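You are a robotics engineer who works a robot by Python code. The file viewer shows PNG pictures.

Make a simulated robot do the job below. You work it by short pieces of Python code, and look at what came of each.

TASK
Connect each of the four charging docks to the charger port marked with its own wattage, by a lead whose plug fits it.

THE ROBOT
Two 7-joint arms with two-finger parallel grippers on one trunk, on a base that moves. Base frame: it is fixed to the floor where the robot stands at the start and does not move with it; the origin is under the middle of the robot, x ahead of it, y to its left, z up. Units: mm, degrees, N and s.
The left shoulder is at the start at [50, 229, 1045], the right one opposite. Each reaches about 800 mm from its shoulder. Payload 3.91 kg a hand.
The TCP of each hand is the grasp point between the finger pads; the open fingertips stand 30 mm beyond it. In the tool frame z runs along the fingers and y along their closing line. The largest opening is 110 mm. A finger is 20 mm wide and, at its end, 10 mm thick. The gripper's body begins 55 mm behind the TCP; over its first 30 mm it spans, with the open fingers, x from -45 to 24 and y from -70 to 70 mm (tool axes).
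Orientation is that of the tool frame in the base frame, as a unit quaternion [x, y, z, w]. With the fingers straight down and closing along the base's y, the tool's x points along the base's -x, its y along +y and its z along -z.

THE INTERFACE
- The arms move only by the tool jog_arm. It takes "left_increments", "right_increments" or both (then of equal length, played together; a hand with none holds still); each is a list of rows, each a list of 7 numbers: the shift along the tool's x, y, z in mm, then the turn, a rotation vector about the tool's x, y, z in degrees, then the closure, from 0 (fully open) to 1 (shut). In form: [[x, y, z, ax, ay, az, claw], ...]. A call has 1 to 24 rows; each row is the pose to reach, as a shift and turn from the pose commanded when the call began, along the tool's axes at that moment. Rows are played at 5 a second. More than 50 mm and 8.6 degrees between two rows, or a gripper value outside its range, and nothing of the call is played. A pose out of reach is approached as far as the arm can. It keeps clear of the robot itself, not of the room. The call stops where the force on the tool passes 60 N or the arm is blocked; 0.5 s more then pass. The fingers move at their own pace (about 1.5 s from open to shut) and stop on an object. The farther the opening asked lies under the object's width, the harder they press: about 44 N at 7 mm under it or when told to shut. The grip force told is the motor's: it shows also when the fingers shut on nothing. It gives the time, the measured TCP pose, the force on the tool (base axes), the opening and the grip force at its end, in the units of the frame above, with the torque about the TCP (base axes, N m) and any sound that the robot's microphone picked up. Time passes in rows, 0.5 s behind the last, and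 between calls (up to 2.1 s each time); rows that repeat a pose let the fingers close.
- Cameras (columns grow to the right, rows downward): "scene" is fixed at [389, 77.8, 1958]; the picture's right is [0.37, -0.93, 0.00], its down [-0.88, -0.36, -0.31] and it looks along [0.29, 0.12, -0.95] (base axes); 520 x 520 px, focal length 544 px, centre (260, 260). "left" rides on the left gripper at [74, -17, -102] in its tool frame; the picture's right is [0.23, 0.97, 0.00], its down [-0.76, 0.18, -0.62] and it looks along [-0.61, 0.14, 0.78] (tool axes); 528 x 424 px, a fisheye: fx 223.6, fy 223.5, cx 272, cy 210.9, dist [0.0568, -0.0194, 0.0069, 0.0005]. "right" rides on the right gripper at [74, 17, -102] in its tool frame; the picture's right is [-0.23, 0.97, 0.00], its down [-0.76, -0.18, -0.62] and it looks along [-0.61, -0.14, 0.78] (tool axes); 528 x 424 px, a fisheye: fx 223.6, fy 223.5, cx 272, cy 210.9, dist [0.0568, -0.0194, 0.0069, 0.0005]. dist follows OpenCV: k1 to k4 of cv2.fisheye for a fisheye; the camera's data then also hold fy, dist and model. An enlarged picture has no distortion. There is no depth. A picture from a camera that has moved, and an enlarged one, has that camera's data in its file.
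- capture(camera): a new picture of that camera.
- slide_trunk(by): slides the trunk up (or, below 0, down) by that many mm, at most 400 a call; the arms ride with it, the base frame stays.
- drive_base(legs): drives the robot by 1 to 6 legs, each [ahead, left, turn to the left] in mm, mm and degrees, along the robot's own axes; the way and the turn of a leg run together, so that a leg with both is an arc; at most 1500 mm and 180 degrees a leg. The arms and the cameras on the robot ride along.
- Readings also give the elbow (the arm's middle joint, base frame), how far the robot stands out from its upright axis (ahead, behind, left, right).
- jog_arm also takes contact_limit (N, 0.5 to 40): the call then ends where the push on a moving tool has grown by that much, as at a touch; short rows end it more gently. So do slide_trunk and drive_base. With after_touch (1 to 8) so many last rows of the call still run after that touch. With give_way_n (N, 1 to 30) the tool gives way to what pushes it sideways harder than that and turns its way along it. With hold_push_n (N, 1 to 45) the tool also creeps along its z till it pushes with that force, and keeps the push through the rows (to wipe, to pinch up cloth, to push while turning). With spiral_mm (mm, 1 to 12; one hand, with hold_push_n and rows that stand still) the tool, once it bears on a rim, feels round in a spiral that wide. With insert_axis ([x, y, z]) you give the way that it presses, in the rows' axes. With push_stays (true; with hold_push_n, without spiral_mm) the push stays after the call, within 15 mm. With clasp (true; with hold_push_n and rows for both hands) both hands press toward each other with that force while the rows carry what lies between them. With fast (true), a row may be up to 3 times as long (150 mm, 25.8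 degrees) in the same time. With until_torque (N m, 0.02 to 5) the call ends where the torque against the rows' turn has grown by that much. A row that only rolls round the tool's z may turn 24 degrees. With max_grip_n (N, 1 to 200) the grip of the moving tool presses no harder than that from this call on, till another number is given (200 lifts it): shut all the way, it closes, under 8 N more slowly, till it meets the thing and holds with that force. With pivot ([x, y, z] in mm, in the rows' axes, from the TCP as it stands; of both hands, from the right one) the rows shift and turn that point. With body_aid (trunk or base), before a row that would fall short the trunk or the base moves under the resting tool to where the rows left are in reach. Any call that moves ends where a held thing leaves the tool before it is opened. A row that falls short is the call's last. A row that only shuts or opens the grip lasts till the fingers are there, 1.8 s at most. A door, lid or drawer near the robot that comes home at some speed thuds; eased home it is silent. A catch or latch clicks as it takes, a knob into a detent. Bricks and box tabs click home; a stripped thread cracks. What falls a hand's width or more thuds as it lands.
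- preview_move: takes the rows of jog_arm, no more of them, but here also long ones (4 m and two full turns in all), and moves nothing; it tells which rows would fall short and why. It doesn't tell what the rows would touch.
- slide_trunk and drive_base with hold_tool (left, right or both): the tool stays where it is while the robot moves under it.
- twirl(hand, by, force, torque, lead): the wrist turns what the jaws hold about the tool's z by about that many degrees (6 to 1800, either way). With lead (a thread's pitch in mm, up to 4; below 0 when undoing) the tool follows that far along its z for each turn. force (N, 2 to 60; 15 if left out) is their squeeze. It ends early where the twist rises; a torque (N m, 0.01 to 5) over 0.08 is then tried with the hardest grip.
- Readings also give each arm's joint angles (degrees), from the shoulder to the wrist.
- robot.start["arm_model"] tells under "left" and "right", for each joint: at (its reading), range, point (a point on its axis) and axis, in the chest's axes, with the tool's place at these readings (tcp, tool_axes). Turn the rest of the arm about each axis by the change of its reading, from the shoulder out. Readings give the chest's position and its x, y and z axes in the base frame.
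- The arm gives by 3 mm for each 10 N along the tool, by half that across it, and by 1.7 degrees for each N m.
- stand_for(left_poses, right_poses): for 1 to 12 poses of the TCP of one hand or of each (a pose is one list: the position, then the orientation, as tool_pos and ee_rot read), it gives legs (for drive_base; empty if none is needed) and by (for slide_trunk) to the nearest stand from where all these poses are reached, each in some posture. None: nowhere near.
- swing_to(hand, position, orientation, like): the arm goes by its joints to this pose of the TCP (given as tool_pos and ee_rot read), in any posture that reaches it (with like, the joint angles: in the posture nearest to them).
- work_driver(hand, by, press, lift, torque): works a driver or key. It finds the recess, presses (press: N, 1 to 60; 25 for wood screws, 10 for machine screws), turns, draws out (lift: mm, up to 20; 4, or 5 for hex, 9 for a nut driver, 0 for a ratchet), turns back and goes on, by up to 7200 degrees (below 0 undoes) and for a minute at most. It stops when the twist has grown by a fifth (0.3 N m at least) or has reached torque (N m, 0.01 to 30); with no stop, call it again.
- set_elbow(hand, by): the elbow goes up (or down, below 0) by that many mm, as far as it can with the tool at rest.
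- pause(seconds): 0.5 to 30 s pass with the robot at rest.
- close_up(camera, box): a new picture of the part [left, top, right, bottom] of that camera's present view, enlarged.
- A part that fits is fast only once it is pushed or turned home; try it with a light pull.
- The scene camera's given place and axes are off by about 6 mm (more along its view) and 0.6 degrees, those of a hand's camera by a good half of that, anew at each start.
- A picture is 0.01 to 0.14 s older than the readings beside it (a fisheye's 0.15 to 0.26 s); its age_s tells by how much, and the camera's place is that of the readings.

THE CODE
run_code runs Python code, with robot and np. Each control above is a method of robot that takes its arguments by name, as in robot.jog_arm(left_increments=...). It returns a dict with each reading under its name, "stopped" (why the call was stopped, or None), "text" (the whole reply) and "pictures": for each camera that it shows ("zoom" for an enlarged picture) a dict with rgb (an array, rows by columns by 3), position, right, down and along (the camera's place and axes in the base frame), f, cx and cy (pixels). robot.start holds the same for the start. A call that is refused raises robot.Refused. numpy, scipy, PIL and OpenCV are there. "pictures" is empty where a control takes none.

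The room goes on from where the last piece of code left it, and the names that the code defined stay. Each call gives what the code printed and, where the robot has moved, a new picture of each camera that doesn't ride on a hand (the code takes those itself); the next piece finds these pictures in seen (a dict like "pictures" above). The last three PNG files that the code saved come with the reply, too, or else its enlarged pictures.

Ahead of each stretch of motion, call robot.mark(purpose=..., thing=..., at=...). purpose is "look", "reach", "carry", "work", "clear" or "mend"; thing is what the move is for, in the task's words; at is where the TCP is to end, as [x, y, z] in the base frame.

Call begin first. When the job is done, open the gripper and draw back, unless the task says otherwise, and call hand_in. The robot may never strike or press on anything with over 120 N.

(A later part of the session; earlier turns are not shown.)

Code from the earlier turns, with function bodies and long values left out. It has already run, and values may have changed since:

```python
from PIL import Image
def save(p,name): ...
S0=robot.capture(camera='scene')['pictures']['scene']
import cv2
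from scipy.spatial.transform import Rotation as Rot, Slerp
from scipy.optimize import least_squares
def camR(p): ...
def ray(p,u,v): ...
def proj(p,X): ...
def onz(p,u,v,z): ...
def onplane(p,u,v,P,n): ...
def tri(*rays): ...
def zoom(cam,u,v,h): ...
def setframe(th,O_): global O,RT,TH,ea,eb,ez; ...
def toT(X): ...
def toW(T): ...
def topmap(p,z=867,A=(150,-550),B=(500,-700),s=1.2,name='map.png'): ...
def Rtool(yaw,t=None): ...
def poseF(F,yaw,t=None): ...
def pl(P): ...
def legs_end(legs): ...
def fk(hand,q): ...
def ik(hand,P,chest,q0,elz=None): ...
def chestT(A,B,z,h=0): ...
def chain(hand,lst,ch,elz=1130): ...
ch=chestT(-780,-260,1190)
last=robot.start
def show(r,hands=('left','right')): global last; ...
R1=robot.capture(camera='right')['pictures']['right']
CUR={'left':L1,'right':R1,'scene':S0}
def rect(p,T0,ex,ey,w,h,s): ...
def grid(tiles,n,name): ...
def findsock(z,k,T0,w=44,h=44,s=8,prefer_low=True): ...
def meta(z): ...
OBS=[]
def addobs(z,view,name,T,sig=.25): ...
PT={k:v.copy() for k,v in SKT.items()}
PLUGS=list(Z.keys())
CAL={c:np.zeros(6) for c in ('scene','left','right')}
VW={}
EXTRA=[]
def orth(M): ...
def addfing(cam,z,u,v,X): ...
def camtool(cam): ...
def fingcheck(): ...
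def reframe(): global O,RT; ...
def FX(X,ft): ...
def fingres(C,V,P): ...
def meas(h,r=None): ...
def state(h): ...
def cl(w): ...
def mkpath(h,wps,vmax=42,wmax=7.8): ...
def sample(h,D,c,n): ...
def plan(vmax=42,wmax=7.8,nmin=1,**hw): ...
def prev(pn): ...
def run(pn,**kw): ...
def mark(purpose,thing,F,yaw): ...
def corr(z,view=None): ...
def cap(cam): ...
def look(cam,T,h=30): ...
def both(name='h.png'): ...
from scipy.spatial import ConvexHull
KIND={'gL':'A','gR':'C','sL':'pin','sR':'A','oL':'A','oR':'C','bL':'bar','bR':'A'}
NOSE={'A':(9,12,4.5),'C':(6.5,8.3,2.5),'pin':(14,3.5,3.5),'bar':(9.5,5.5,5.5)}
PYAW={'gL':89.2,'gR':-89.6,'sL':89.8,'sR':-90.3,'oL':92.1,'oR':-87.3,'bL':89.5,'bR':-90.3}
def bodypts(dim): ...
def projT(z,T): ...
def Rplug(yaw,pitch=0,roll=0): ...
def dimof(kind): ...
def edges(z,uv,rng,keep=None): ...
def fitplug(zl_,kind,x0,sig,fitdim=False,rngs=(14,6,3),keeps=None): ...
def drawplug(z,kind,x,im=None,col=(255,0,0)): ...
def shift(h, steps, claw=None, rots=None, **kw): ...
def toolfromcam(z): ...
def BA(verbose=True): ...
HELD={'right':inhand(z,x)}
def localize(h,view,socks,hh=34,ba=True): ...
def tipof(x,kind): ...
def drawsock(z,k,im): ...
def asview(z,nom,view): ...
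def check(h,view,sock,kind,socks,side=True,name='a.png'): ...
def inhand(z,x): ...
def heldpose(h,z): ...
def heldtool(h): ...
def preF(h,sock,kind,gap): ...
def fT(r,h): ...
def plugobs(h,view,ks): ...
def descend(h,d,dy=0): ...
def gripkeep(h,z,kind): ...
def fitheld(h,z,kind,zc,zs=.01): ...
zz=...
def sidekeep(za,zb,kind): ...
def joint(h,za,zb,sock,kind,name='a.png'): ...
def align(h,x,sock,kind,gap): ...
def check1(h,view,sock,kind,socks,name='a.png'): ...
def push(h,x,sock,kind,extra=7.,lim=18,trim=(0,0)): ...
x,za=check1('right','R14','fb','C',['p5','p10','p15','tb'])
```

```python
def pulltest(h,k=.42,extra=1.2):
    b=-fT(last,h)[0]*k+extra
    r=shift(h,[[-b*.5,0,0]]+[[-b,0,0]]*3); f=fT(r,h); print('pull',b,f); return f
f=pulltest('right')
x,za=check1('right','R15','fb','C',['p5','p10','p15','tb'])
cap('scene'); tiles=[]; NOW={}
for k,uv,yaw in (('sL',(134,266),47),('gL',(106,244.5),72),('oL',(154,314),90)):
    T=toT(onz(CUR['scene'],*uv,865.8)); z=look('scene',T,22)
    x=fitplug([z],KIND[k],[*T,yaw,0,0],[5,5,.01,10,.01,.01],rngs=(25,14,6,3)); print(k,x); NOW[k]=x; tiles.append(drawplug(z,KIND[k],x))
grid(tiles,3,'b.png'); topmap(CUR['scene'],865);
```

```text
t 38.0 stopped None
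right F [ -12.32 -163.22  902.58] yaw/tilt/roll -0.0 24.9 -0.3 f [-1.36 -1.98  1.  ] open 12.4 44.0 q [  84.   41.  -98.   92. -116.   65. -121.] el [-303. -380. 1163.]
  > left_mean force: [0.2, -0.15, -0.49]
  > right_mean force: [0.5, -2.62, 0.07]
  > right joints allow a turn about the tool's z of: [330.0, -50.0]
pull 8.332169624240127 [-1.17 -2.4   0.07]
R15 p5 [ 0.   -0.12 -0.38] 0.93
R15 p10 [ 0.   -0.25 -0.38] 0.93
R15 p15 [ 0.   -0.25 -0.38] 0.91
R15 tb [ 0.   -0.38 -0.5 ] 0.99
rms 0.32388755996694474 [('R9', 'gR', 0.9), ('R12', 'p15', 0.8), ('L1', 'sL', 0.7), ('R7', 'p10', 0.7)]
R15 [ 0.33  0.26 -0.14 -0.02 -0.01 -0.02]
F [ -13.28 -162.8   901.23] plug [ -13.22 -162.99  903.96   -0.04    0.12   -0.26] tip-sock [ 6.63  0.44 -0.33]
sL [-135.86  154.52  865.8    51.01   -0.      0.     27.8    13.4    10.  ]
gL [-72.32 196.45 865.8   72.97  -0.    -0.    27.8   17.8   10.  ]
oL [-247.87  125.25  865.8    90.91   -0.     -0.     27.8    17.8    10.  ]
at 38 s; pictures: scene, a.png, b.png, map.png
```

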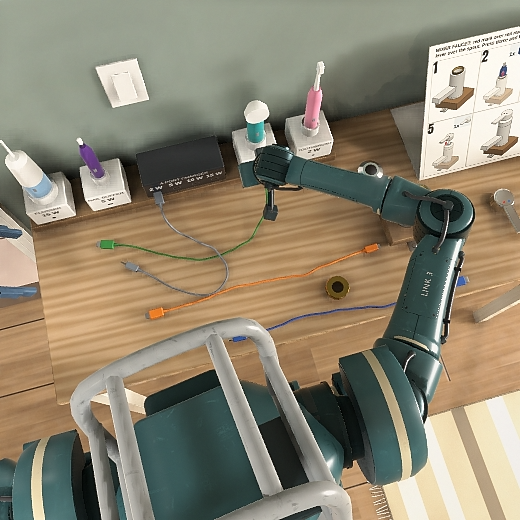

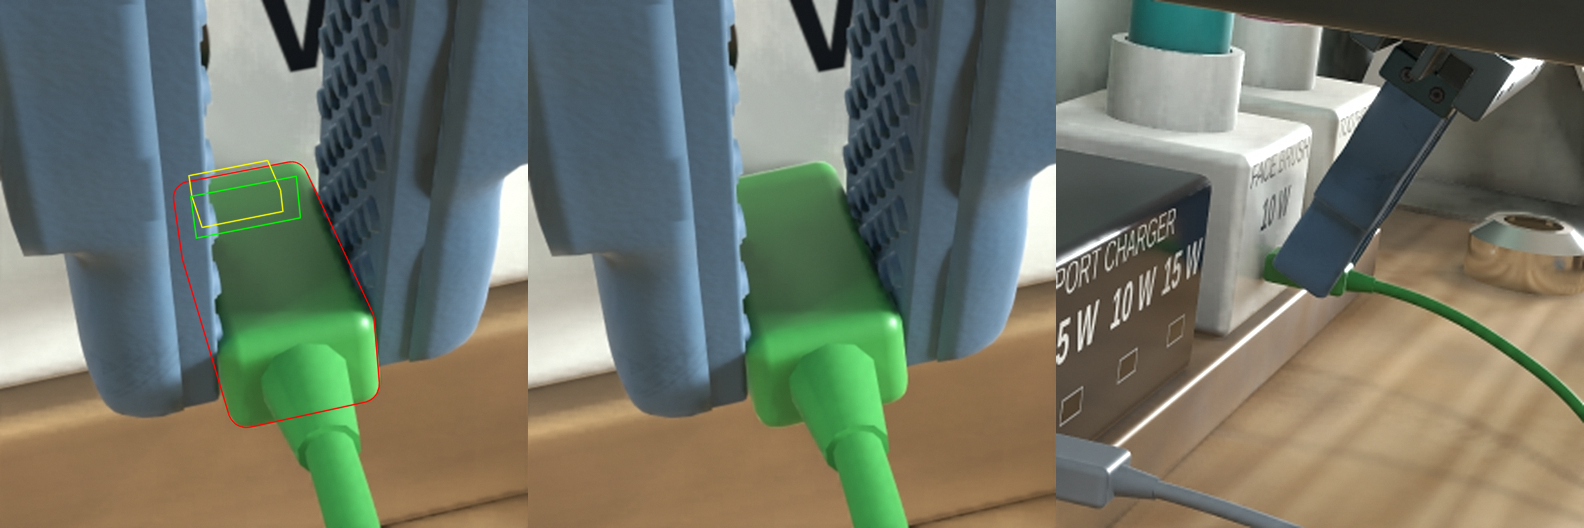

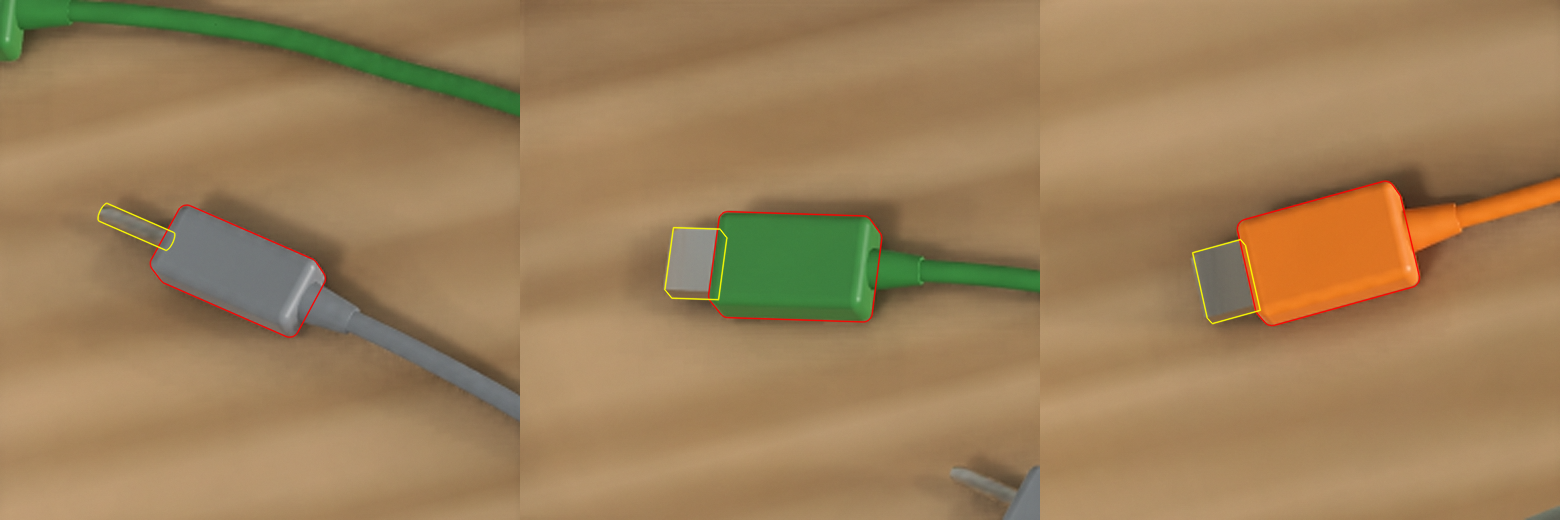

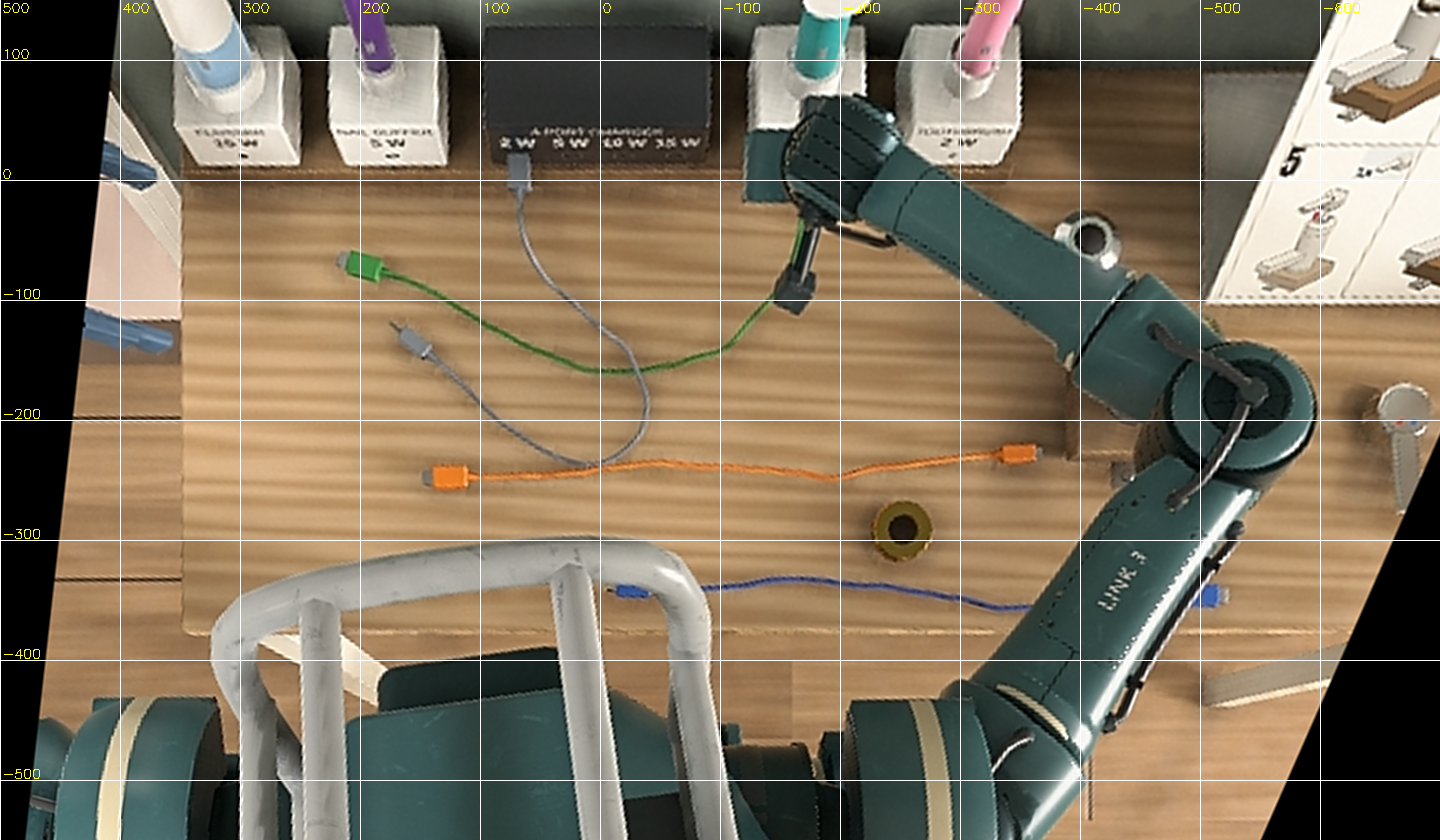

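```python
r=shift('right',[[-1.9,-.3,0]]*3); f=fT(r,'right'); print(f)
if f[0]>1.5:
    mark('clear','flat plug of the green lead',(-30,-163,945),0)
    r=shift('right',[[1.5,0,0],[1.5,0,0]],claw=[1,cl(32)])
g=NOW['sL']
pn=plan(wmax=14,right=[(-30,-163,942,0,24,cl(32)),(-130,-140,975,-60,15,cl(32)),(-240,-20,975,-180,10,cl(32)),(-190,110,940,-275,24,cl(32)),(g[0]-7,g[1]-9,g[2]+26,g[3]-360,24,cl(32))])
prev(pn)
ch=(np.array(last['chest position']),np.array(last['chest axes']).T); print(toT(ch[0]))
def scan(hand,F,yaw,ch,q0):
    for ez_ in (950,1000,1050,1100,1200,1250,1300,1350):
        P=poseF(F,yaw); cp,cR=ch; p=cR.T@(P[0]-cp); R=cR.T@P[1]
        def f(q):
            a,b,pts=fk(hand,q); return np.r_[a-p,Rot.from_matrix(R.T@b).as_rotvec()*200,(pts[3][2]+cp[2]-ez_)*.05,(q-q0)*.001]
        s=least_squares(f,q0); print(ez_,s.x.round(),toT(cR@fk(hand,s.x)[2][3]+cp).round())
scan('right',g[:3],g[3],ch,np.array([83,11,-103,83,-87,52,190.]))
```

```text
t 38.7 stopped None
right F [ -12.09 -162.92  902.94] yaw/tilt/roll -0.2 25.1 -0.2 f [ 2.98 -0.86 -1.  ] open 12.4 43.7 q [  84.   41.  -98.   92. -117.   64. -121.] el [-305. -382. 1160.]
  > left_mean force: [0.05, 0.11, -0.12]
  > right_mean force: [3.14, 1.36, -1.15]
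  > right joints allow a turn about the tool's z of: [330.0, -50.0]
[ 3.33 -0.8  -1.15]
t 39.5 stopped None
right F [ -12.11 -162.33  903.1 ] yaw/tilt/roll 0.2 25.0 -0.3 f [-0.38  0.16 -0.1 ] open 32.1 0.1 q [  84.   41.  -98.   92. -116.   65. -121.] el [-302. -378. 1161.]
  > right joints allow a turn about the tool's z of: [330.0, -50.0]
Traceback (most recent call last):
  File "code40", line 7, in <module>
    prev(pn)
    ~~~~^^^^
  File "code17", line 43, in prev
    r=robot.preview_move(**{h+'_increments':v[0] for h,v in pn.items()}); print([len(v[0]) for v in pn.values()],r['text']); return r
Refused: the rows must be a list of 1 to 24 entries
at 39 s; pictures: scene
```

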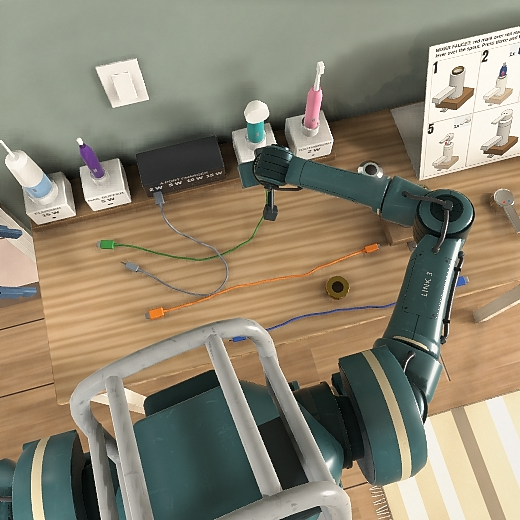

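```python
pn=plan(vmax=60,wmax=17,right=[(-30,-163,942,0,24,cl(32)),(-130,-140,975,-60,15,cl(32)),(-240,-20,975,-180,10,cl(32)),(-190,110,940,-275,24,cl(32)),(g[0]-7,g[1]-9,g[2]+26,g[3]-360,24,cl(32))])
prev(pn); print(pn['right'][1][-6:])
ch=(np.array(last['chest position']),np.array(last['chest axes']).T); print(toT(ch[0]))
def scan(hand,F,yaw,ch,q0,zs=(950,1000,1050,1100,1150,1200,1250,1300,1350)):
    for ez_ in zs:
        P=poseF(F,yaw); cp,cR=ch; p=cR.T@(P[0]-cp); R=cR.T@P[1]
        def f(q):
            a,b,pts=fk(hand,q); return np.r_[a-p,Rot.from_matrix(R.T@b).as_rotvec()*200,(pts[3][2]+cp[2]-ez_)*.05,(q-q0)*.001]
        s=least_squares(f,q0); print(ez_,s.x.round(),toT(cR@fk(hand,s.x)[2][3]+cp).round(),round(np.linalg.norm(s.fun[:6]),1))
q0=np.array([83,11,-103,83,-87,52,190.])
scan('right',g[:3],g[3],ch,q0)
for A,B,hd in [(-720,30,0),(-700,100,0),(-730,150,0),(-594,200,0),(-594,30,-30),(-620,60,-25)]:
    print(A,B,hd); scan('right',g[:3],g[3],chestT(A,B,1187,hd),q0,(1080,1150))
```

```text
[21] right hand would fall short: row 13, 14, 15, 16, 17, 18 (row 13: joint 7 at its end (1 is at the shoulder); short by 5.0 mm and 86.0 degrees; another posture of the arm reaches the last pose; with body_aid the robot looks for a place from which the rows are in reach)
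[[-215.83   65.48  959.06 -241.48   20.01    0.71]
 [-203.49   88.86  950.24 -258.19   22.85    0.71]
 [-189.93  110.1   939.94 -275.09   24.      0.71]
 [-169.71  128.65  920.26 -292.04   24.      0.71]
 [-151.1   140.59  900.51 -303.9    24.      0.71]
 [-142.86  145.52  891.8  -308.99   24.      0.71]]
[-601.37   34.3  1188.3 ]
950 [  36.   -8.  -47.   87. -158.   92.  183.] [-359. -136.  950.] 0.0
1000 [  51.    2.  -66.   87. -140.   83.  199.] [-303. -187. 1000.] 0.0
1050 [  63.    6.  -80.   87. -128.   74.  208.] [-272. -205. 1050.] 0.0
1100 [  74.    7.  -93.   87. -120.   64.  215.] [-252. -208. 1100.] 0.0
1150 [  84.    5. -105.   87. -111.   55.  220.] [-241. -200. 1150.] 0.0
1200 [  94.    1. -117.   87. -103.   44.  224.] [-239. -180. 1200.] 0.0
1250 [ 104.   -6. -130.   87.  -92.   32.  227.] [-249. -147. 1250.] 0.0
1300 [ 116.  -19. -147.   87.  -64.   14.  217.] [-282.  -82. 1300.] 0.0
1350 [ 124.  -33. -160.   87.   36.    9.  133.] [-326.  -20. 1315.] 0.1
-720 30 0
1080 [  69.   -6.  -75.   51. -119.   65.  183.] [-383. -147. 1080.] 0.0
1150 [  84.   -6. -107.   51.  -87.   50.  187.] [-366. -146. 1150.] 0.0
-700 100 0
1080 [  69.   10.  -80.   71. -115.   65.  189.] [-360. -164. 1080.] 0.0
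1150 [  84.   10. -104.   71.  -97.   51.  194.] [-343. -161. 1150.] 0.0
-730 150 0
1080 [  69.   14.  -77.   68. -112.   65.  180.] [-394. -137. 1080.] 0.0
1150 [  84.   14. -103.   68.  -92.   50.  184.] [-377. -137. 1150.] 0.0
-594 200 0
1080 [  65.   36.  -83.  109. -120.   67.  203.] [-304. -194. 1080.] 0.0
1150 [  83.   35. -104.  109. -114.   53.  211.] [-281. -190. 1150.] 0.0
-594 30 -30
1080 [  65.  -32.  -89.   54. -118.   65.  185.] [-376. -152. 1080.] 0.0
1150 [  83.  -34. -110.   54.  -89.   50.  189.] [-360. -150. 1150.] 0.0
-620 60 -25
1080 [  67.  -23.  -86.   57. -116.   65.  184.] [-380. -149. 1080.] 0.0
1150 [  84.  -25. -108.   57.  -90.   50.  188.] [-364. -148. 1150.] 0.0
at 39 s; pictures: scene
```

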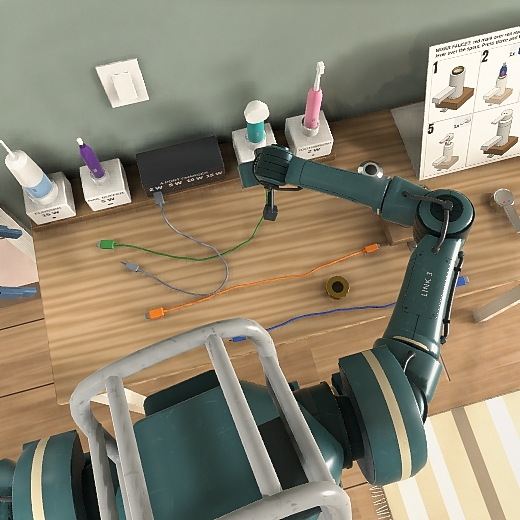

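```python
for A,B in [(-595,-130),(-595,-160),(-610,-170)]:
    ch=chestT(A,B,1187); print('---',A,B)
    chain('left',[('pin',(-136,154,865),51),('m',(-190,-100,960),10),('m',(-110,-270,930),0),('tb',(-13,-284,903),0),('gA',(-72,196,865),73),('p10',(-13,-21,903),0),('oA',(-248,125,865),91),('p5',(-13,21,903),0),('oC',(-229,-348,865),-88),('nb',(-13,165,903),0),('fl',(-13,285,903),0)],ch,1140)
    chain('right',[('park',(-300,-480,1080),-45),('bA',(-347,-500,865),-91),('p15',(-13,-62,903),0)],ch,1140)
for A,B in [(-700,-260),(-720,-260),(-700,-320),(-740,-220)]:
    ch=chestT(A,B,1187); print('---',A,B)
    chain('left',[('bar',(-340,-28,865),89)],ch,1140); chain('right',[('bA',(-347,-500,865),-91)],ch,1140)
print('board top',toT(tri(ray(corr(dict(S0,cam='scene')),430,47),ray(corr(dict(R1,cam='right')),101,329))[0]))
print('faucet top',toT(tri(ray(corr(dict(S0,cam='scene')),420,194),ray(corr(dict(R1,cam='right')),81,197))[0]))
print('spout',toT(tri(ray(corr(dict(S0,cam='scene')),435,258),ray(corr(dict(R1,cam='right')),62,128))[0]))
```

```text
--- -595 -130
left pin [ 77.  52. -97. 112.  54. -87. 116.] 0.0 [-346.  333. 1139.]
left m [  81.   19.  -87.  119.   60. -102.  106.] 0.0 [-249.  183. 1141.]
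left m [ 81. -10. -90.  75.  57. -87.  86.] 0.0 [-246.   27. 1140.]
left tb [ 80. -22. -92.  37.  62. -72.  64.] 0.0 [-270.  -36. 1139.]
left gA [ 79.  45. -96.  89.  61. -88. 121.] 0.0 [-316.  304. 1139.]
left p10 [ 81.  28. -92.  88.  60. -72.  65.] 0.0 [-266.  228. 1141.]
left oA [  79.   48. -102.  123.   67. -101.  169.] 0.0 [-328.  316. 1139.]
left p5 [ 80.  35. -91.  91.  61. -71.  61.] 0.0 [-283.  259. 1141.]
left oC [  81.   -9. -103.   81.   82.  -53.    4.] 0.0 [-245.   33. 1137.]
left nb [ 77.  53. -87.  91.  66. -65.  43.] 0.0 [-348.  335. 1142.]
left fl [ 72.  62. -80.  82.  74. -61.  22.] 0.0 [-390.  364. 1141.]
right park [ 70.  83. -41. 144. -90. 115. -80.] 10.3 [-493. -665. 1184.]
right bA [  40.   80.  -70.  141. -129.  100.  -26.] 0.0 [-495. -662. 1138.]
right p15 [  82.   -2.  -94.   64. -119.   75. -109.] 0.0 [-239. -327. 1141.]
--- -595 -160
left pin [ 75.  57. -95. 112.  53. -85. 112.] 0.0 [-366.  319. 1139.]
left m [  81.   25.  -86.  123.   59. -101.  104.] 0.0 [-260.  184. 1141.]
left m [ 81.  -4. -90.  82.  57. -87.  87.] 0.0 [-241.   28. 1140.]
left tb [ 81. -14. -93.  49.  61. -74.  68.] 0.0 [-253.  -26. 1139.]
left gA [ 78.  48. -95.  89.  60. -87. 118.] 0.0 [-330.  288. 1140.]
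left p10 [ 80.  33. -91.  90.  61. -71.  63.] 0.0 [-278.  221. 1141.]
left oA [  77.   54. -101.  124.   65. -100.  164.] 0.0 [-352.  308. 1139.]
left p5 [ 80.  39. -90.  92.  61. -70.  58.] 0.0 [-296.  248. 1141.]
left oC [  82.   -3. -103.   87.   80.  -53.    5.] 0.0 [-240.   33. 1138.]
left nb [ 76.  56. -85.  90.  68. -64.  38.] 0.0 [-360.  315. 1143.]
left fl [ 71.  64. -78.  78.  77. -60.  16.] 0.0 [-396.  338. 1141.]
right park [ 95.  76. -66. 144. -86. 115. -71.] 14.8 [-455. -686. 1202.]
right bA [  63.   74.  -95.  142. -126.  101.  -17.] 0.0 [-453. -682. 1139.]
right p15 [  82.   -8.  -94.   56. -118.   74. -110.] 0.0 [-245. -324. 1141.]
--- -610 -170
left pin [ 76.  57. -95. 109.  54. -84. 109.] 0.0 [-380.  308. 1139.]
left m [ 80.  28. -86. 122.  59. -99. 101.] 0.0 [-280.  185. 1141.]
left m [ 81.  -3. -90.  81.  57. -86.  84.] 0.0 [-255.   25. 1140.]
left tb [ 81. -14. -92.  46.  62. -72.  65.] 0.0 [-268.  -35. 1139.]
left gA [ 78.  47. -94.  84.  61. -86. 114.] 0.0 [-340.  273. 1140.]
left p10 [ 80.  33. -91.  86.  62. -70.  59.] 0.0 [-292.  209. 1141.]
left oA [  77.   54.  -99.  121.   65. -100.  160.] 0.0 [-370.  300. 1139.]
left p5 [ 80.  38. -90.  88.  62. -69.  55.] 0.0 [-309.  236. 1141.]
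left oC [  82.   -1. -103.   86.   81.  -53.    2.] 0.0 [-254.   33. 1137.]
left nb [ 77.  54. -85.  85.  69. -63.  35.] 0.0 [-368.  300. 1143.]
left fl [ 73.  61. -79.  72.  78. -60.  12.] 0.0 [-399.  321. 1141.]
right park [ 94.  73. -67. 144. -89. 115. -68.] 5.8 [-453. -690. 1202.]
right bA [  67.   70.  -97.  140. -124.  101.  -16.] 0.0 [-447. -684. 1137.]
right p15 [  81.  -13.  -93.   48. -117.   72. -115.] 0.0 [-265. -312. 1141.]
--- -700 -260
left bar [  79.   43. -102.  119.   68. -101.  168.] 0.0 [-414.  165. 1138.]
right bA [  79.   45. -102.  121. -111.  101.  -10.] 0.0 [-420. -693. 1138.]
--- -720 -260
left bar [  79.   42. -101.  115.   69. -100.  165.] 0.0 [-430.  161. 1138.]
right bA [  79.   43. -101.  116. -111.  100.  -13.] 0.0 [-436. -688. 1138.]
--- -700 -320
left bar [  76.   54.  -99.  122.   64. -100.  159.] 0.0 [-460.  150. 1138.]
right bA [  81.   33. -104.  116. -107.  101.   -3.] 0.0 [-383. -700. 1138.]
--- -740 -220
left bar [  80.   33. -101.  108.   71. -100.  167.] 0.0 [-424.  163. 1138.]
right bA [  78.   49.  -99.  114. -114.   99.  -22.] 0.0 [-478. -671. 1138.]
board top [  39.07 -504.58 1128.28]
faucet top [-184.05 -438.17  991.15]
spout [-304.45 -436.11  950.53]
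at 39 s; pictures: none, as the robot has not moved
```

```python
g=NOW['sL']
pn=plan(right=[(-30,-163,942,0,24,cl(32)),(-110,-200,1020,-5,24,cl(32)),(-215,-310,1065,-15,24,cl(36))],
        left=[(g[0]-11,g[1]-14+190,g[2]+48,g[3],24,cl(32))])
if 'every row' in prev(pn)['text']:
    mark('reach','pin plug of the grey lead',g[:3],g[3])
    r=run(pn)
    if not r['stopped']:
        r=robot.drive_base(legs=[[0,-190,0]]); show(r); print(toT(r['chest position']))
    both()
    z=look('left',g[:3],42); x=fitplug([z],'pin',g[:6],[5,5,2,3,.01,.01],rngs=(25,14,6,3)); print(x,x-g); Image.fromarray(drawplug(z,'pin',x)[::-1,::-1]).save('a.png')
```

```text
[20, 20] every row is in reach
t 43.9 stopped None
right F [-216.61 -310.07 1063.97] yaw/tilt/roll -14.8 23.9 0.1 f [-0.5  0.  -0.1] open 35.6 0.1 q [ 104.   85.  -86.  134.  -98.   91. -117.] el [-504. -500. 1202.]
left F [-146.17  331.24  913.98] yaw/tilt/roll 50.8 23.9 0.2 f [0.4 0.7 0.9] open 33.2 0.0 q [ 70.  55. -80. 116.  55. -97. 108.] el [-371.  508. 1128.]
  > left joints allow a turn about the tool's z of: [290.0, -80.0]
  > right joints allow a turn about the tool's z of: [280.0, -50.0]
t 46.2 stopped None
left F [-145.37  141.58  914.08] yaw/tilt/roll 50.8 23.9 0.2 f [-0.46 -0.28  0.3 ] open 33.2 0.0 q [ 70.  55. -80. 116.  55. -97. 109.] el [-373.  320. 1126.]
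right F [-215.05 -500.06 1063.87] yaw/tilt/roll -14.9 23.9 0.1 f [ 0.46  0.28 -0.1 ] open 35.6 0.1 q [ 104.   85.  -86.  134.  -98.   91. -117.] el [-503. -692. 1198.]
[-601.73 -154.24 1186.  ]
[-135.16  156.95  865.57   51.08   -0.     -0.     27.8    13.4    10.  ] [ 0.7   2.44 -0.23  0.07 -0.   -0.   -0.   -0.   -0.  ]
at 46 s; pictures: scene, h.png, a.png
```

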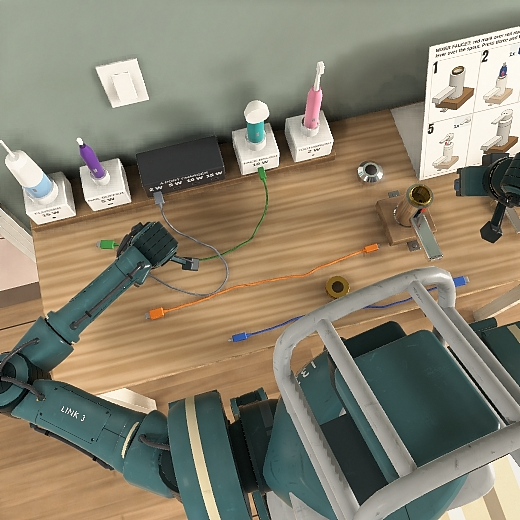

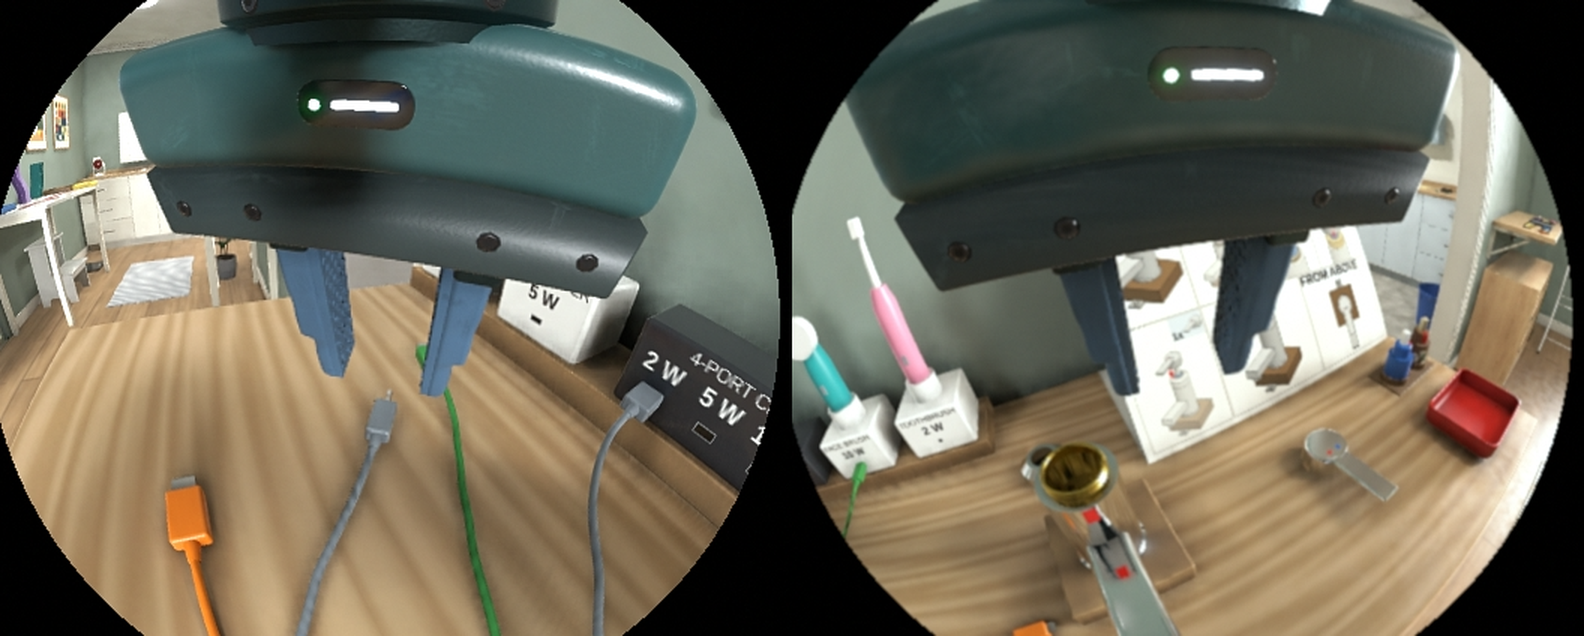

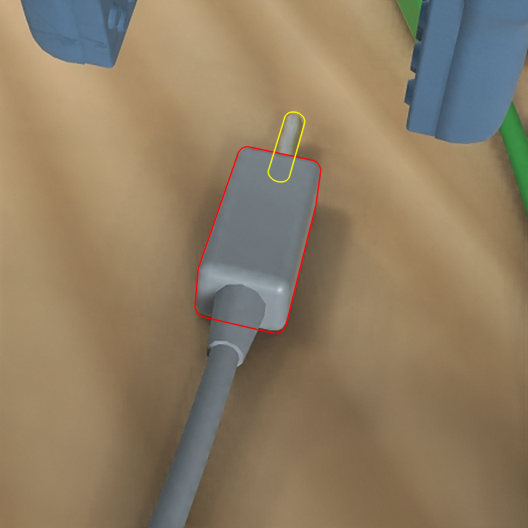

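```python
def newpoint(name,k,x,zscene):
    PT[name]=x[:3].copy(); KIND[name]=KIND[k]; PYAW[name]=x[3]; PLUGS.append(name); addobs(zscene,'S',name,x[:3],.3)
for k in ('sL','gL','oL'): newpoint(k+'2',k,NOW[k],CUR['scene'])
def locate(h,view,socks,plugs):
    cap(h); OBS[:]=[o for o in OBS if o[1]!=view]
    for k in socks:
        zz=look(h,PT[k],30); T,m=findsock(zz,k,PT[k],40,28); print(view,k,T-PT[k],round(m,2))
        if m>.72: addobs(zz,view,k,T,.12)
    plugobs(h,view,[(k,44) for k in plugs]); BA(False)
    F,R=toolfromcam(corr(CUR[h],view)); yaw=np.degrees(np.arctan2(-R[0,1],R[1,1])); print('F',F,yaw,'view',VW[view]); return F,yaw
Fc,yw=locate('left','L3',['nb','p5'],['sL2','oL2'])
def graspF(k,back=.5,dz=-1.0):
    y=np.radians(PYAW[k]); return PT[k]+[-back*np.cos(y),-back*np.sin(y),dz]
d=graspF('sL2',dz=-.3)-Fc; print(d,PT['sL2'])
assert np.linalg.norm(d-[10,13,-48])<8
r=descend('left',d,PYAW['sL2']-yw)
Fc,yw=locate('left','L4',['p5'],['sL2','oL2']); print(Fc-PT['sL2'])
z=corr(look('left',PT['sL2'],45),'L4'); Image.fromarray(drawplug(z,'pin',[*PT['sL2'],51,0,0])[::-1,::-1]).save('a.png')
```

```text
L3 nb [ 0.    2.5  -0.75] 0.98
L3 p5 [ 0.    3.5  -0.38] 0.91
sL2 [ 0.88  2.64 -0.53] 51.15808335741947
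oL2 [ 1.12  3.03 -1.1 ] 90.96896355322859
rms 0.3168631694200086 [('R9', 'gR', 0.9), ('R12', 'p15', 0.8), ('L1', 'sL', 0.7), ('R7', 'p10', 0.7)]
F [-145.51  140.94  914.42] 50.868395173767304 view [-0.1  -0.44 -2.95 -0.04 -0.07  0.06]
[  9.12  13.35 -48.17] [-136.08  154.69  866.55]
t 49.0 stopped None
left F [-136.6   153.76  865.08] yaw/tilt/roll 50.8 23.9 0.2 f [-0.16 -0.38 -0.1 ] open 33.2 0.1 q [ 66.  55. -82. 111.  50. -90. 107.] el [-377.  317. 1108.]
  > left joints allow a turn about the tool's z of: [290.0, -70.0]
L4 p5 [ 0.    5.25 -1.12] 0.4
sL2 [-0.05  0.44 -1.16] 50.70922450550507
oL2 [-0.45  0.69 -1.66] 90.74454577641633
rms 0.315002618010569 [('R9', 'gR', 0.9), ('R12', 'p15', 0.8), ('L1', 'sL', 0.7), ('R7', 'p10', 0.7)]
F [-136.31  155.03  866.4 ] 50.79973719040809 view [-0.26  0.7  -0.44 -0.01 -0.02  0.02]
[-0.21  0.31 -0.1 ]
at 49 s; pictures: scene, a.png
```

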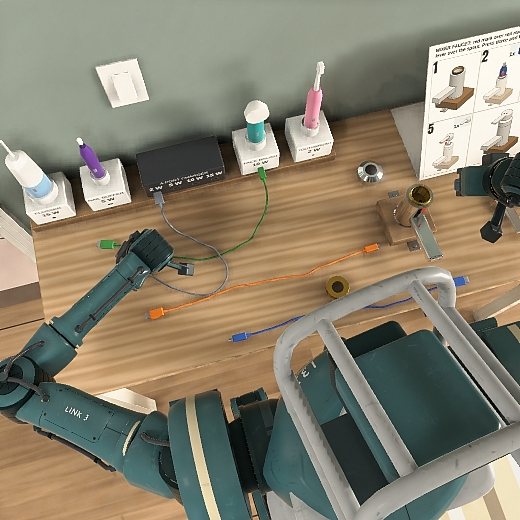

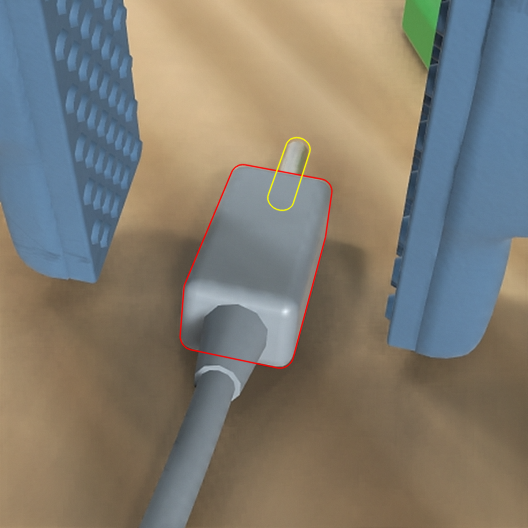

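```python
def gripmeasure(h,view,k,socks,plugs,name='a.png'):
    locate(h,view,socks,plugs); z0=look(h,PT[k],45); z=corr(z0,view)
    x=fitheld(h,z,KIND[k],PT[k][2],1.5); n=k+'h'; PT[n]=PT[k].copy(); addobs(z,view,n,x[:3],.12)
    Rk=Rplug(PYAW[k]); EXTRA.append(lambda C,V,P,n=n,k=k,Rk=Rk:(Rk.T@(P[n]-P[k]))/[.2,2,.05]); BA(False)
    z=corr(z0,view); x=fitheld(h,z,KIND[k],PT[k][2]); print('moved',x[:3]-PT[k],'F-plug',toolfromcam(z)[0]-x[:3])
    Image.fromarray(drawplug(z,KIND[k],x)[::-1,::-1]).save(name); return x
r=shift('left',[[0,-.4,-.9]]*2,claw=[cl(26),1])
x=gripmeasure('left','L5','sL2',[],['oL2'])
Image.fromarray(CUR['left']['rgb'][::-1,::-1]).resize((1056,848)).save('h.png')
```

```text
t 50.0 stopped None
left F [-136.6   153.76  864.98] yaw/tilt/roll 50.8 23.9 0.2 f [-0.34 -0.12 -0.8 ] open 12.1 44.2 q [ 65.  55. -82. 111.  50. -90. 107.] el [-377.  317. 1108.]
  > left joints allow a turn about the tool's z of: [300.0, -70.0]
oL2 [-0.37  0.54 -0.36] 90.74364114436423
rms 0.3135643812966203 [('R9', 'gR', 0.9), ('R12', 'p15', 0.8), ('L1', 'sL', 0.7), ('R7', 'p10', 0.7)]
F [-136.4   155.07  865.3 ] 50.8224203820334 view [-0.11 -0.13  0.03  0.   -0.   -0.  ]
held [-136.26  155.83  866.17   50.85   -0.      0.26] [-0.96  0.37 -0.52]
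rms 0.31227227370852484 [('R9', 'gR', 0.9), ('R12', 'p15', 0.8), ('L1', 'sL', 0.7), ('R7', 'p10', 0.7)]
held [-136.62  155.3   866.53   50.82   -0.      0.27] [-0.6   0.24 -1.27]
moved [-0.52  0.57 -0.  ] F-plug [ 0.16 -0.18 -1.4 ]
at 50 s; pictures: scene, a.png, h.png
```

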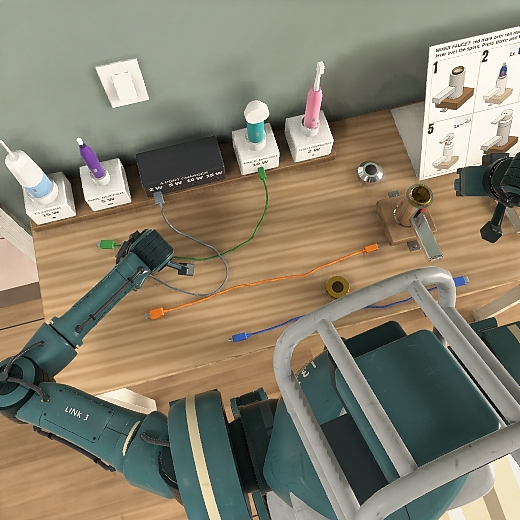

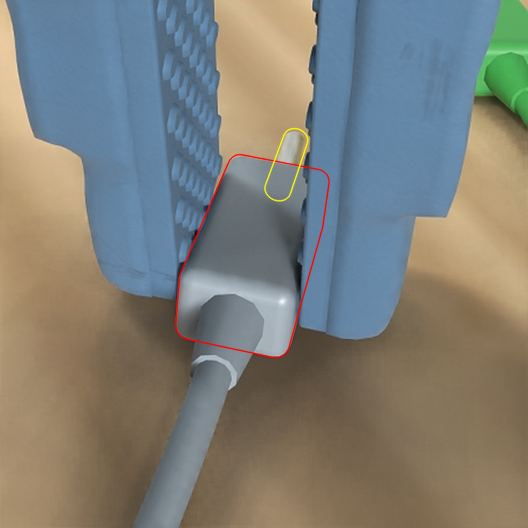

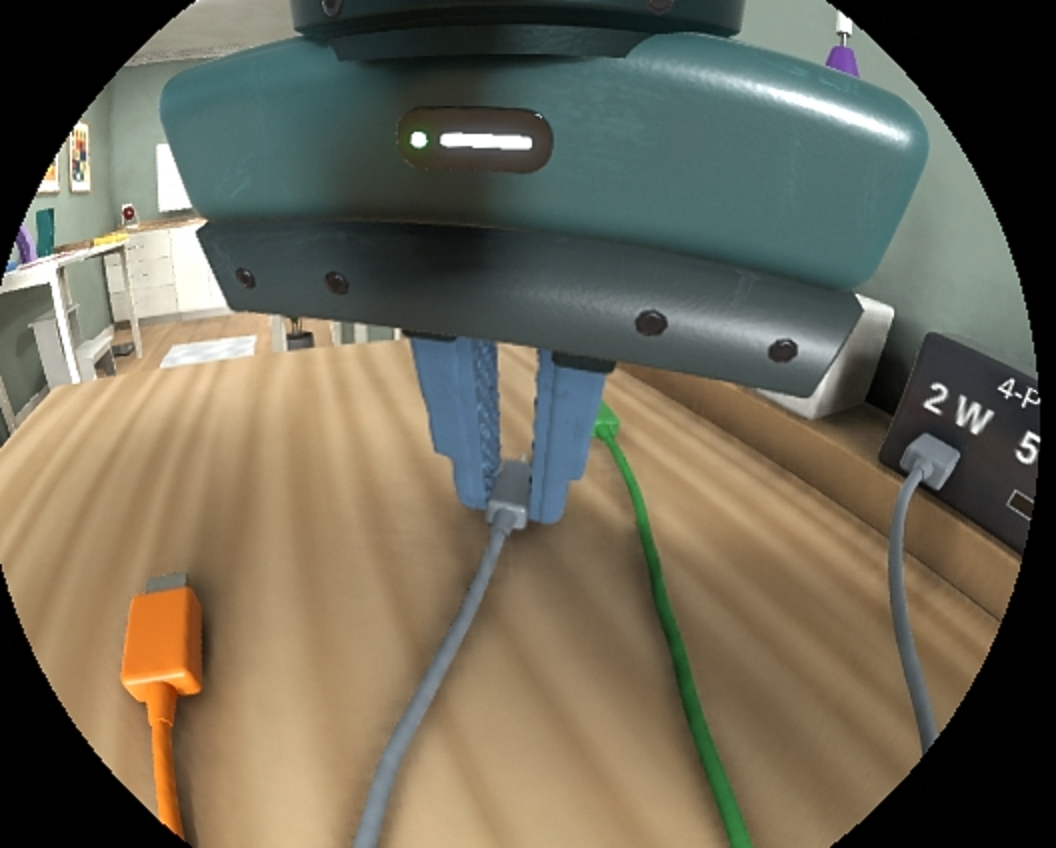

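```python
NS=12; SL=427/NS
def rodpos(Rs,p0): return np.vstack([p0,p0+np.cumsum(Rs.apply([SL,0,0]),0)])
def rodstep(Rs,p0,Ra,p1,Rb,kt=1.):
    w=np.sqrt(np.r_[2,np.ones(NS-1),2])[:,None]*[np.sqrt(kt),1,1]
    def f(x):
        R=Rs*Rot.from_rotvec(x.reshape(-1,3)); A=Rot.concatenate([Ra,R,Rb]); P=rodpos(R,p0)
        return np.r_[((A[:-1].inv()*A[1:]).as_rotvec()*w).ravel(),(P[-1]-p1)*.3,np.sqrt(2*SL*SL/2.8e5*np.maximum(P[1:-1,2]-700,1)),np.minimum(P[1:-1,2]-863,0)*.3]
    s=least_squares(f,np.zeros(NS*3),max_nfev=40); R=Rs*Rot.from_rotvec(s.x.reshape(-1,3)); A=Rot.concatenate([Ra,R,Rb])
    return R,np.degrees((A[:-1].inv()*A[1:]).as_rotvec())
def selfd(P):
    t=np.linspace(0,NS,NS*8+1); Q=np.array([np.interp(t,np.arange(NS+1),P[:,j]) for j in range(3)]).T
    D=np.linalg.norm(Q[:,None]-Q[None],axis=2); return D[abs(t[:,None]-t[None])>2].min()
p0=np.array([-37,64,904.]); Ra=Rot.from_euler('z',[[180]],degrees=True)
def simpath(wps,name):
    Rs=Rot.from_euler('z',np.array([200,225,225,215,195,170,130,90,70,55,50,50.])[:,None],degrees=True)
    Q=plan(vmax=30,left=wps)['left'][1]; im=np.full((620,600,3),255,np.uint8)
    for i,q in enumerate(Q):
        Rb=Rot.from_matrix([Rplug(q[3],q[4]-24)]); Rs,J=rodstep(Rs,p0,Ra,q[:3]-Rb.apply([23,0,0])[0],Rb); P=rodpos(Rs,p0)
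        if i%2==0 or i==len(Q)-1:
            print(q[:5].round(),'bend',np.linalg.norm(J[:,1:],axis=1).max().round(),'twist',J[:,0].sum().round(),'self',selfd(P).round())
            c=(int(255*i/len(Q)),0,255-int(255*i/len(Q)))
            cv2.polylines(im,[np.c_[220-P[:,1],20-P[:,0]].astype(np.int32),np.c_[220-P[:,1],600-(P[:,2]-860)].astype(np.int32)],False,c,1,cv2.LINE_AA)
    return im
F=preF('left','tb','pin',4.5); print(F)
a=simpath([(-134,150,900,48,24,1),(-120,60,990,20,24,1),(-110,-120,1010,0,24,1),(-85,-245,965,0,24,1),(*F,0,24,1)],'a')
print()
b=simpath([(-134,150,900,50,24,1),(-170,70,960,50,24,1),(-230,-100,970,40,24,1),(-150,-230,945,10,24,1),(*F,0,24,1)],'b')
grid([a,b],2,'a.png')
```

```text
[ -31.53 -283.64  903.28]
[-136.  153.  876.   50.   24.] bend 39.0 twist -12.0 self 67.0
[-131.  140.  925.   43.   24.] bend 40.0 twist -30.0 self 67.0
[-125.  102.  968.   30.   24.] bend 43.0 twist -67.0 self 66.0
[-119.   51.  992.   18.   24.] bend 45.0 twist -109.0 self 65.0
[-116.   -6. 1002.    9.   24.] bend 46.0 twist -152.0 self 65.0
[-114.  -63. 1008.    3.   24.] bend 41.0 twist -233.0 self 67.0
[-110. -120. 1010.    0.   24.] bend 31.0 twist -262.0 self 70.0
[-103. -176. 1000.    0.   24.] bend 31.0 twist -279.0 self 72.0
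[ -92. -227.  977.    0.   24.] bend 34.0 twist -297.0 self 71.0
[ -68. -265.  943.    0.   24.] bend 35.0 twist -321.0 self 70.0
[ -37. -282.  909.    0.   24.] bend 33.0 twist -346.0 self 71.0
[ -32. -284.  903.    0.   24.] bend 32.0 twist -350.0 self 71.0

[-135.  153.  877.   50.   24.] bend 39.0 twist -12.0 self 67.0
[-140.  135.  924.   50.   24.] bend 40.0 twist -30.0 self 67.0
[-161.   90.  954.   50.   24.] bend 42.0 twist -64.0 self 66.0
[-185.   37.  964.   49.   24.] bend 40.0 twist -94.0 self 66.0
[-209.  -17.  968.   47.   24.] bend 39.0 twist -122.0 self 68.0
[-227.  -73.  970.   43.   24.] bend 39.0 twist -152.0 self 68.0
[-224. -131.  968.   35.   24.] bend 50.0 twist -193.0 self 64.0
[-196. -181.  960.   23.   24.] bend 51.0 twist -243.0 self 65.0
[-157. -224.  947.   11.   24.] bend 46.0 twist -285.0 self 67.0
[-110. -256.  931.    5.   24.] bend 40.0 twist -315.0 self 69.0
[ -59. -277.  913.    1.   24.] bend 35.0 twist -340.0 self 70.0
[ -32. -284.  903.    0.   24.] bend 32.0 twist -350.0 self 71.0
at 50 s; pictures: a.png
```

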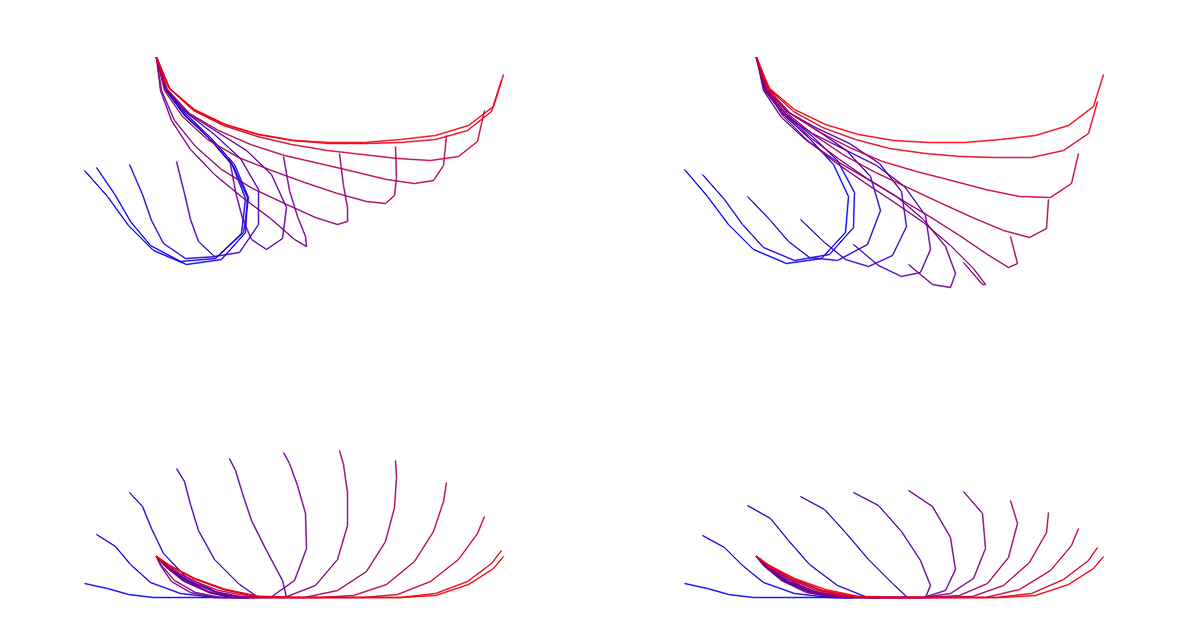

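```python
pn=plan(vmax=32,left=[(-134,150,900,48,24,1),(-120,60,985,20,24,1),(-110,-100,1005,0,24,1),(-101,-185,994,0,24,1)])
if 'every row' in prev(pn)['text']:
    mark('carry','pin plug of the grey lead to the toothbrush dock (2 W)',F,0)
    r=run(pn); both()
    cap('scene'); save(zoom('scene',215,225,125),'a.png')
```

```text
[15] every row is in reach
t 53.4 stopped None
left F [-100.61 -183.98  994.  ] yaw/tilt/roll 0.1 24.0 -0.3 f [-0.42 -0.56 -0.7 ] open 12.1 44.0 q [ 83.  10. -81.  94.  60. -95.  80.] el [-246.  109. 1154.]
  > left joints allow a turn about the tool's z of: [260.0, -110.0]
at 53 s; pictures: scene, h.png, a.png
```

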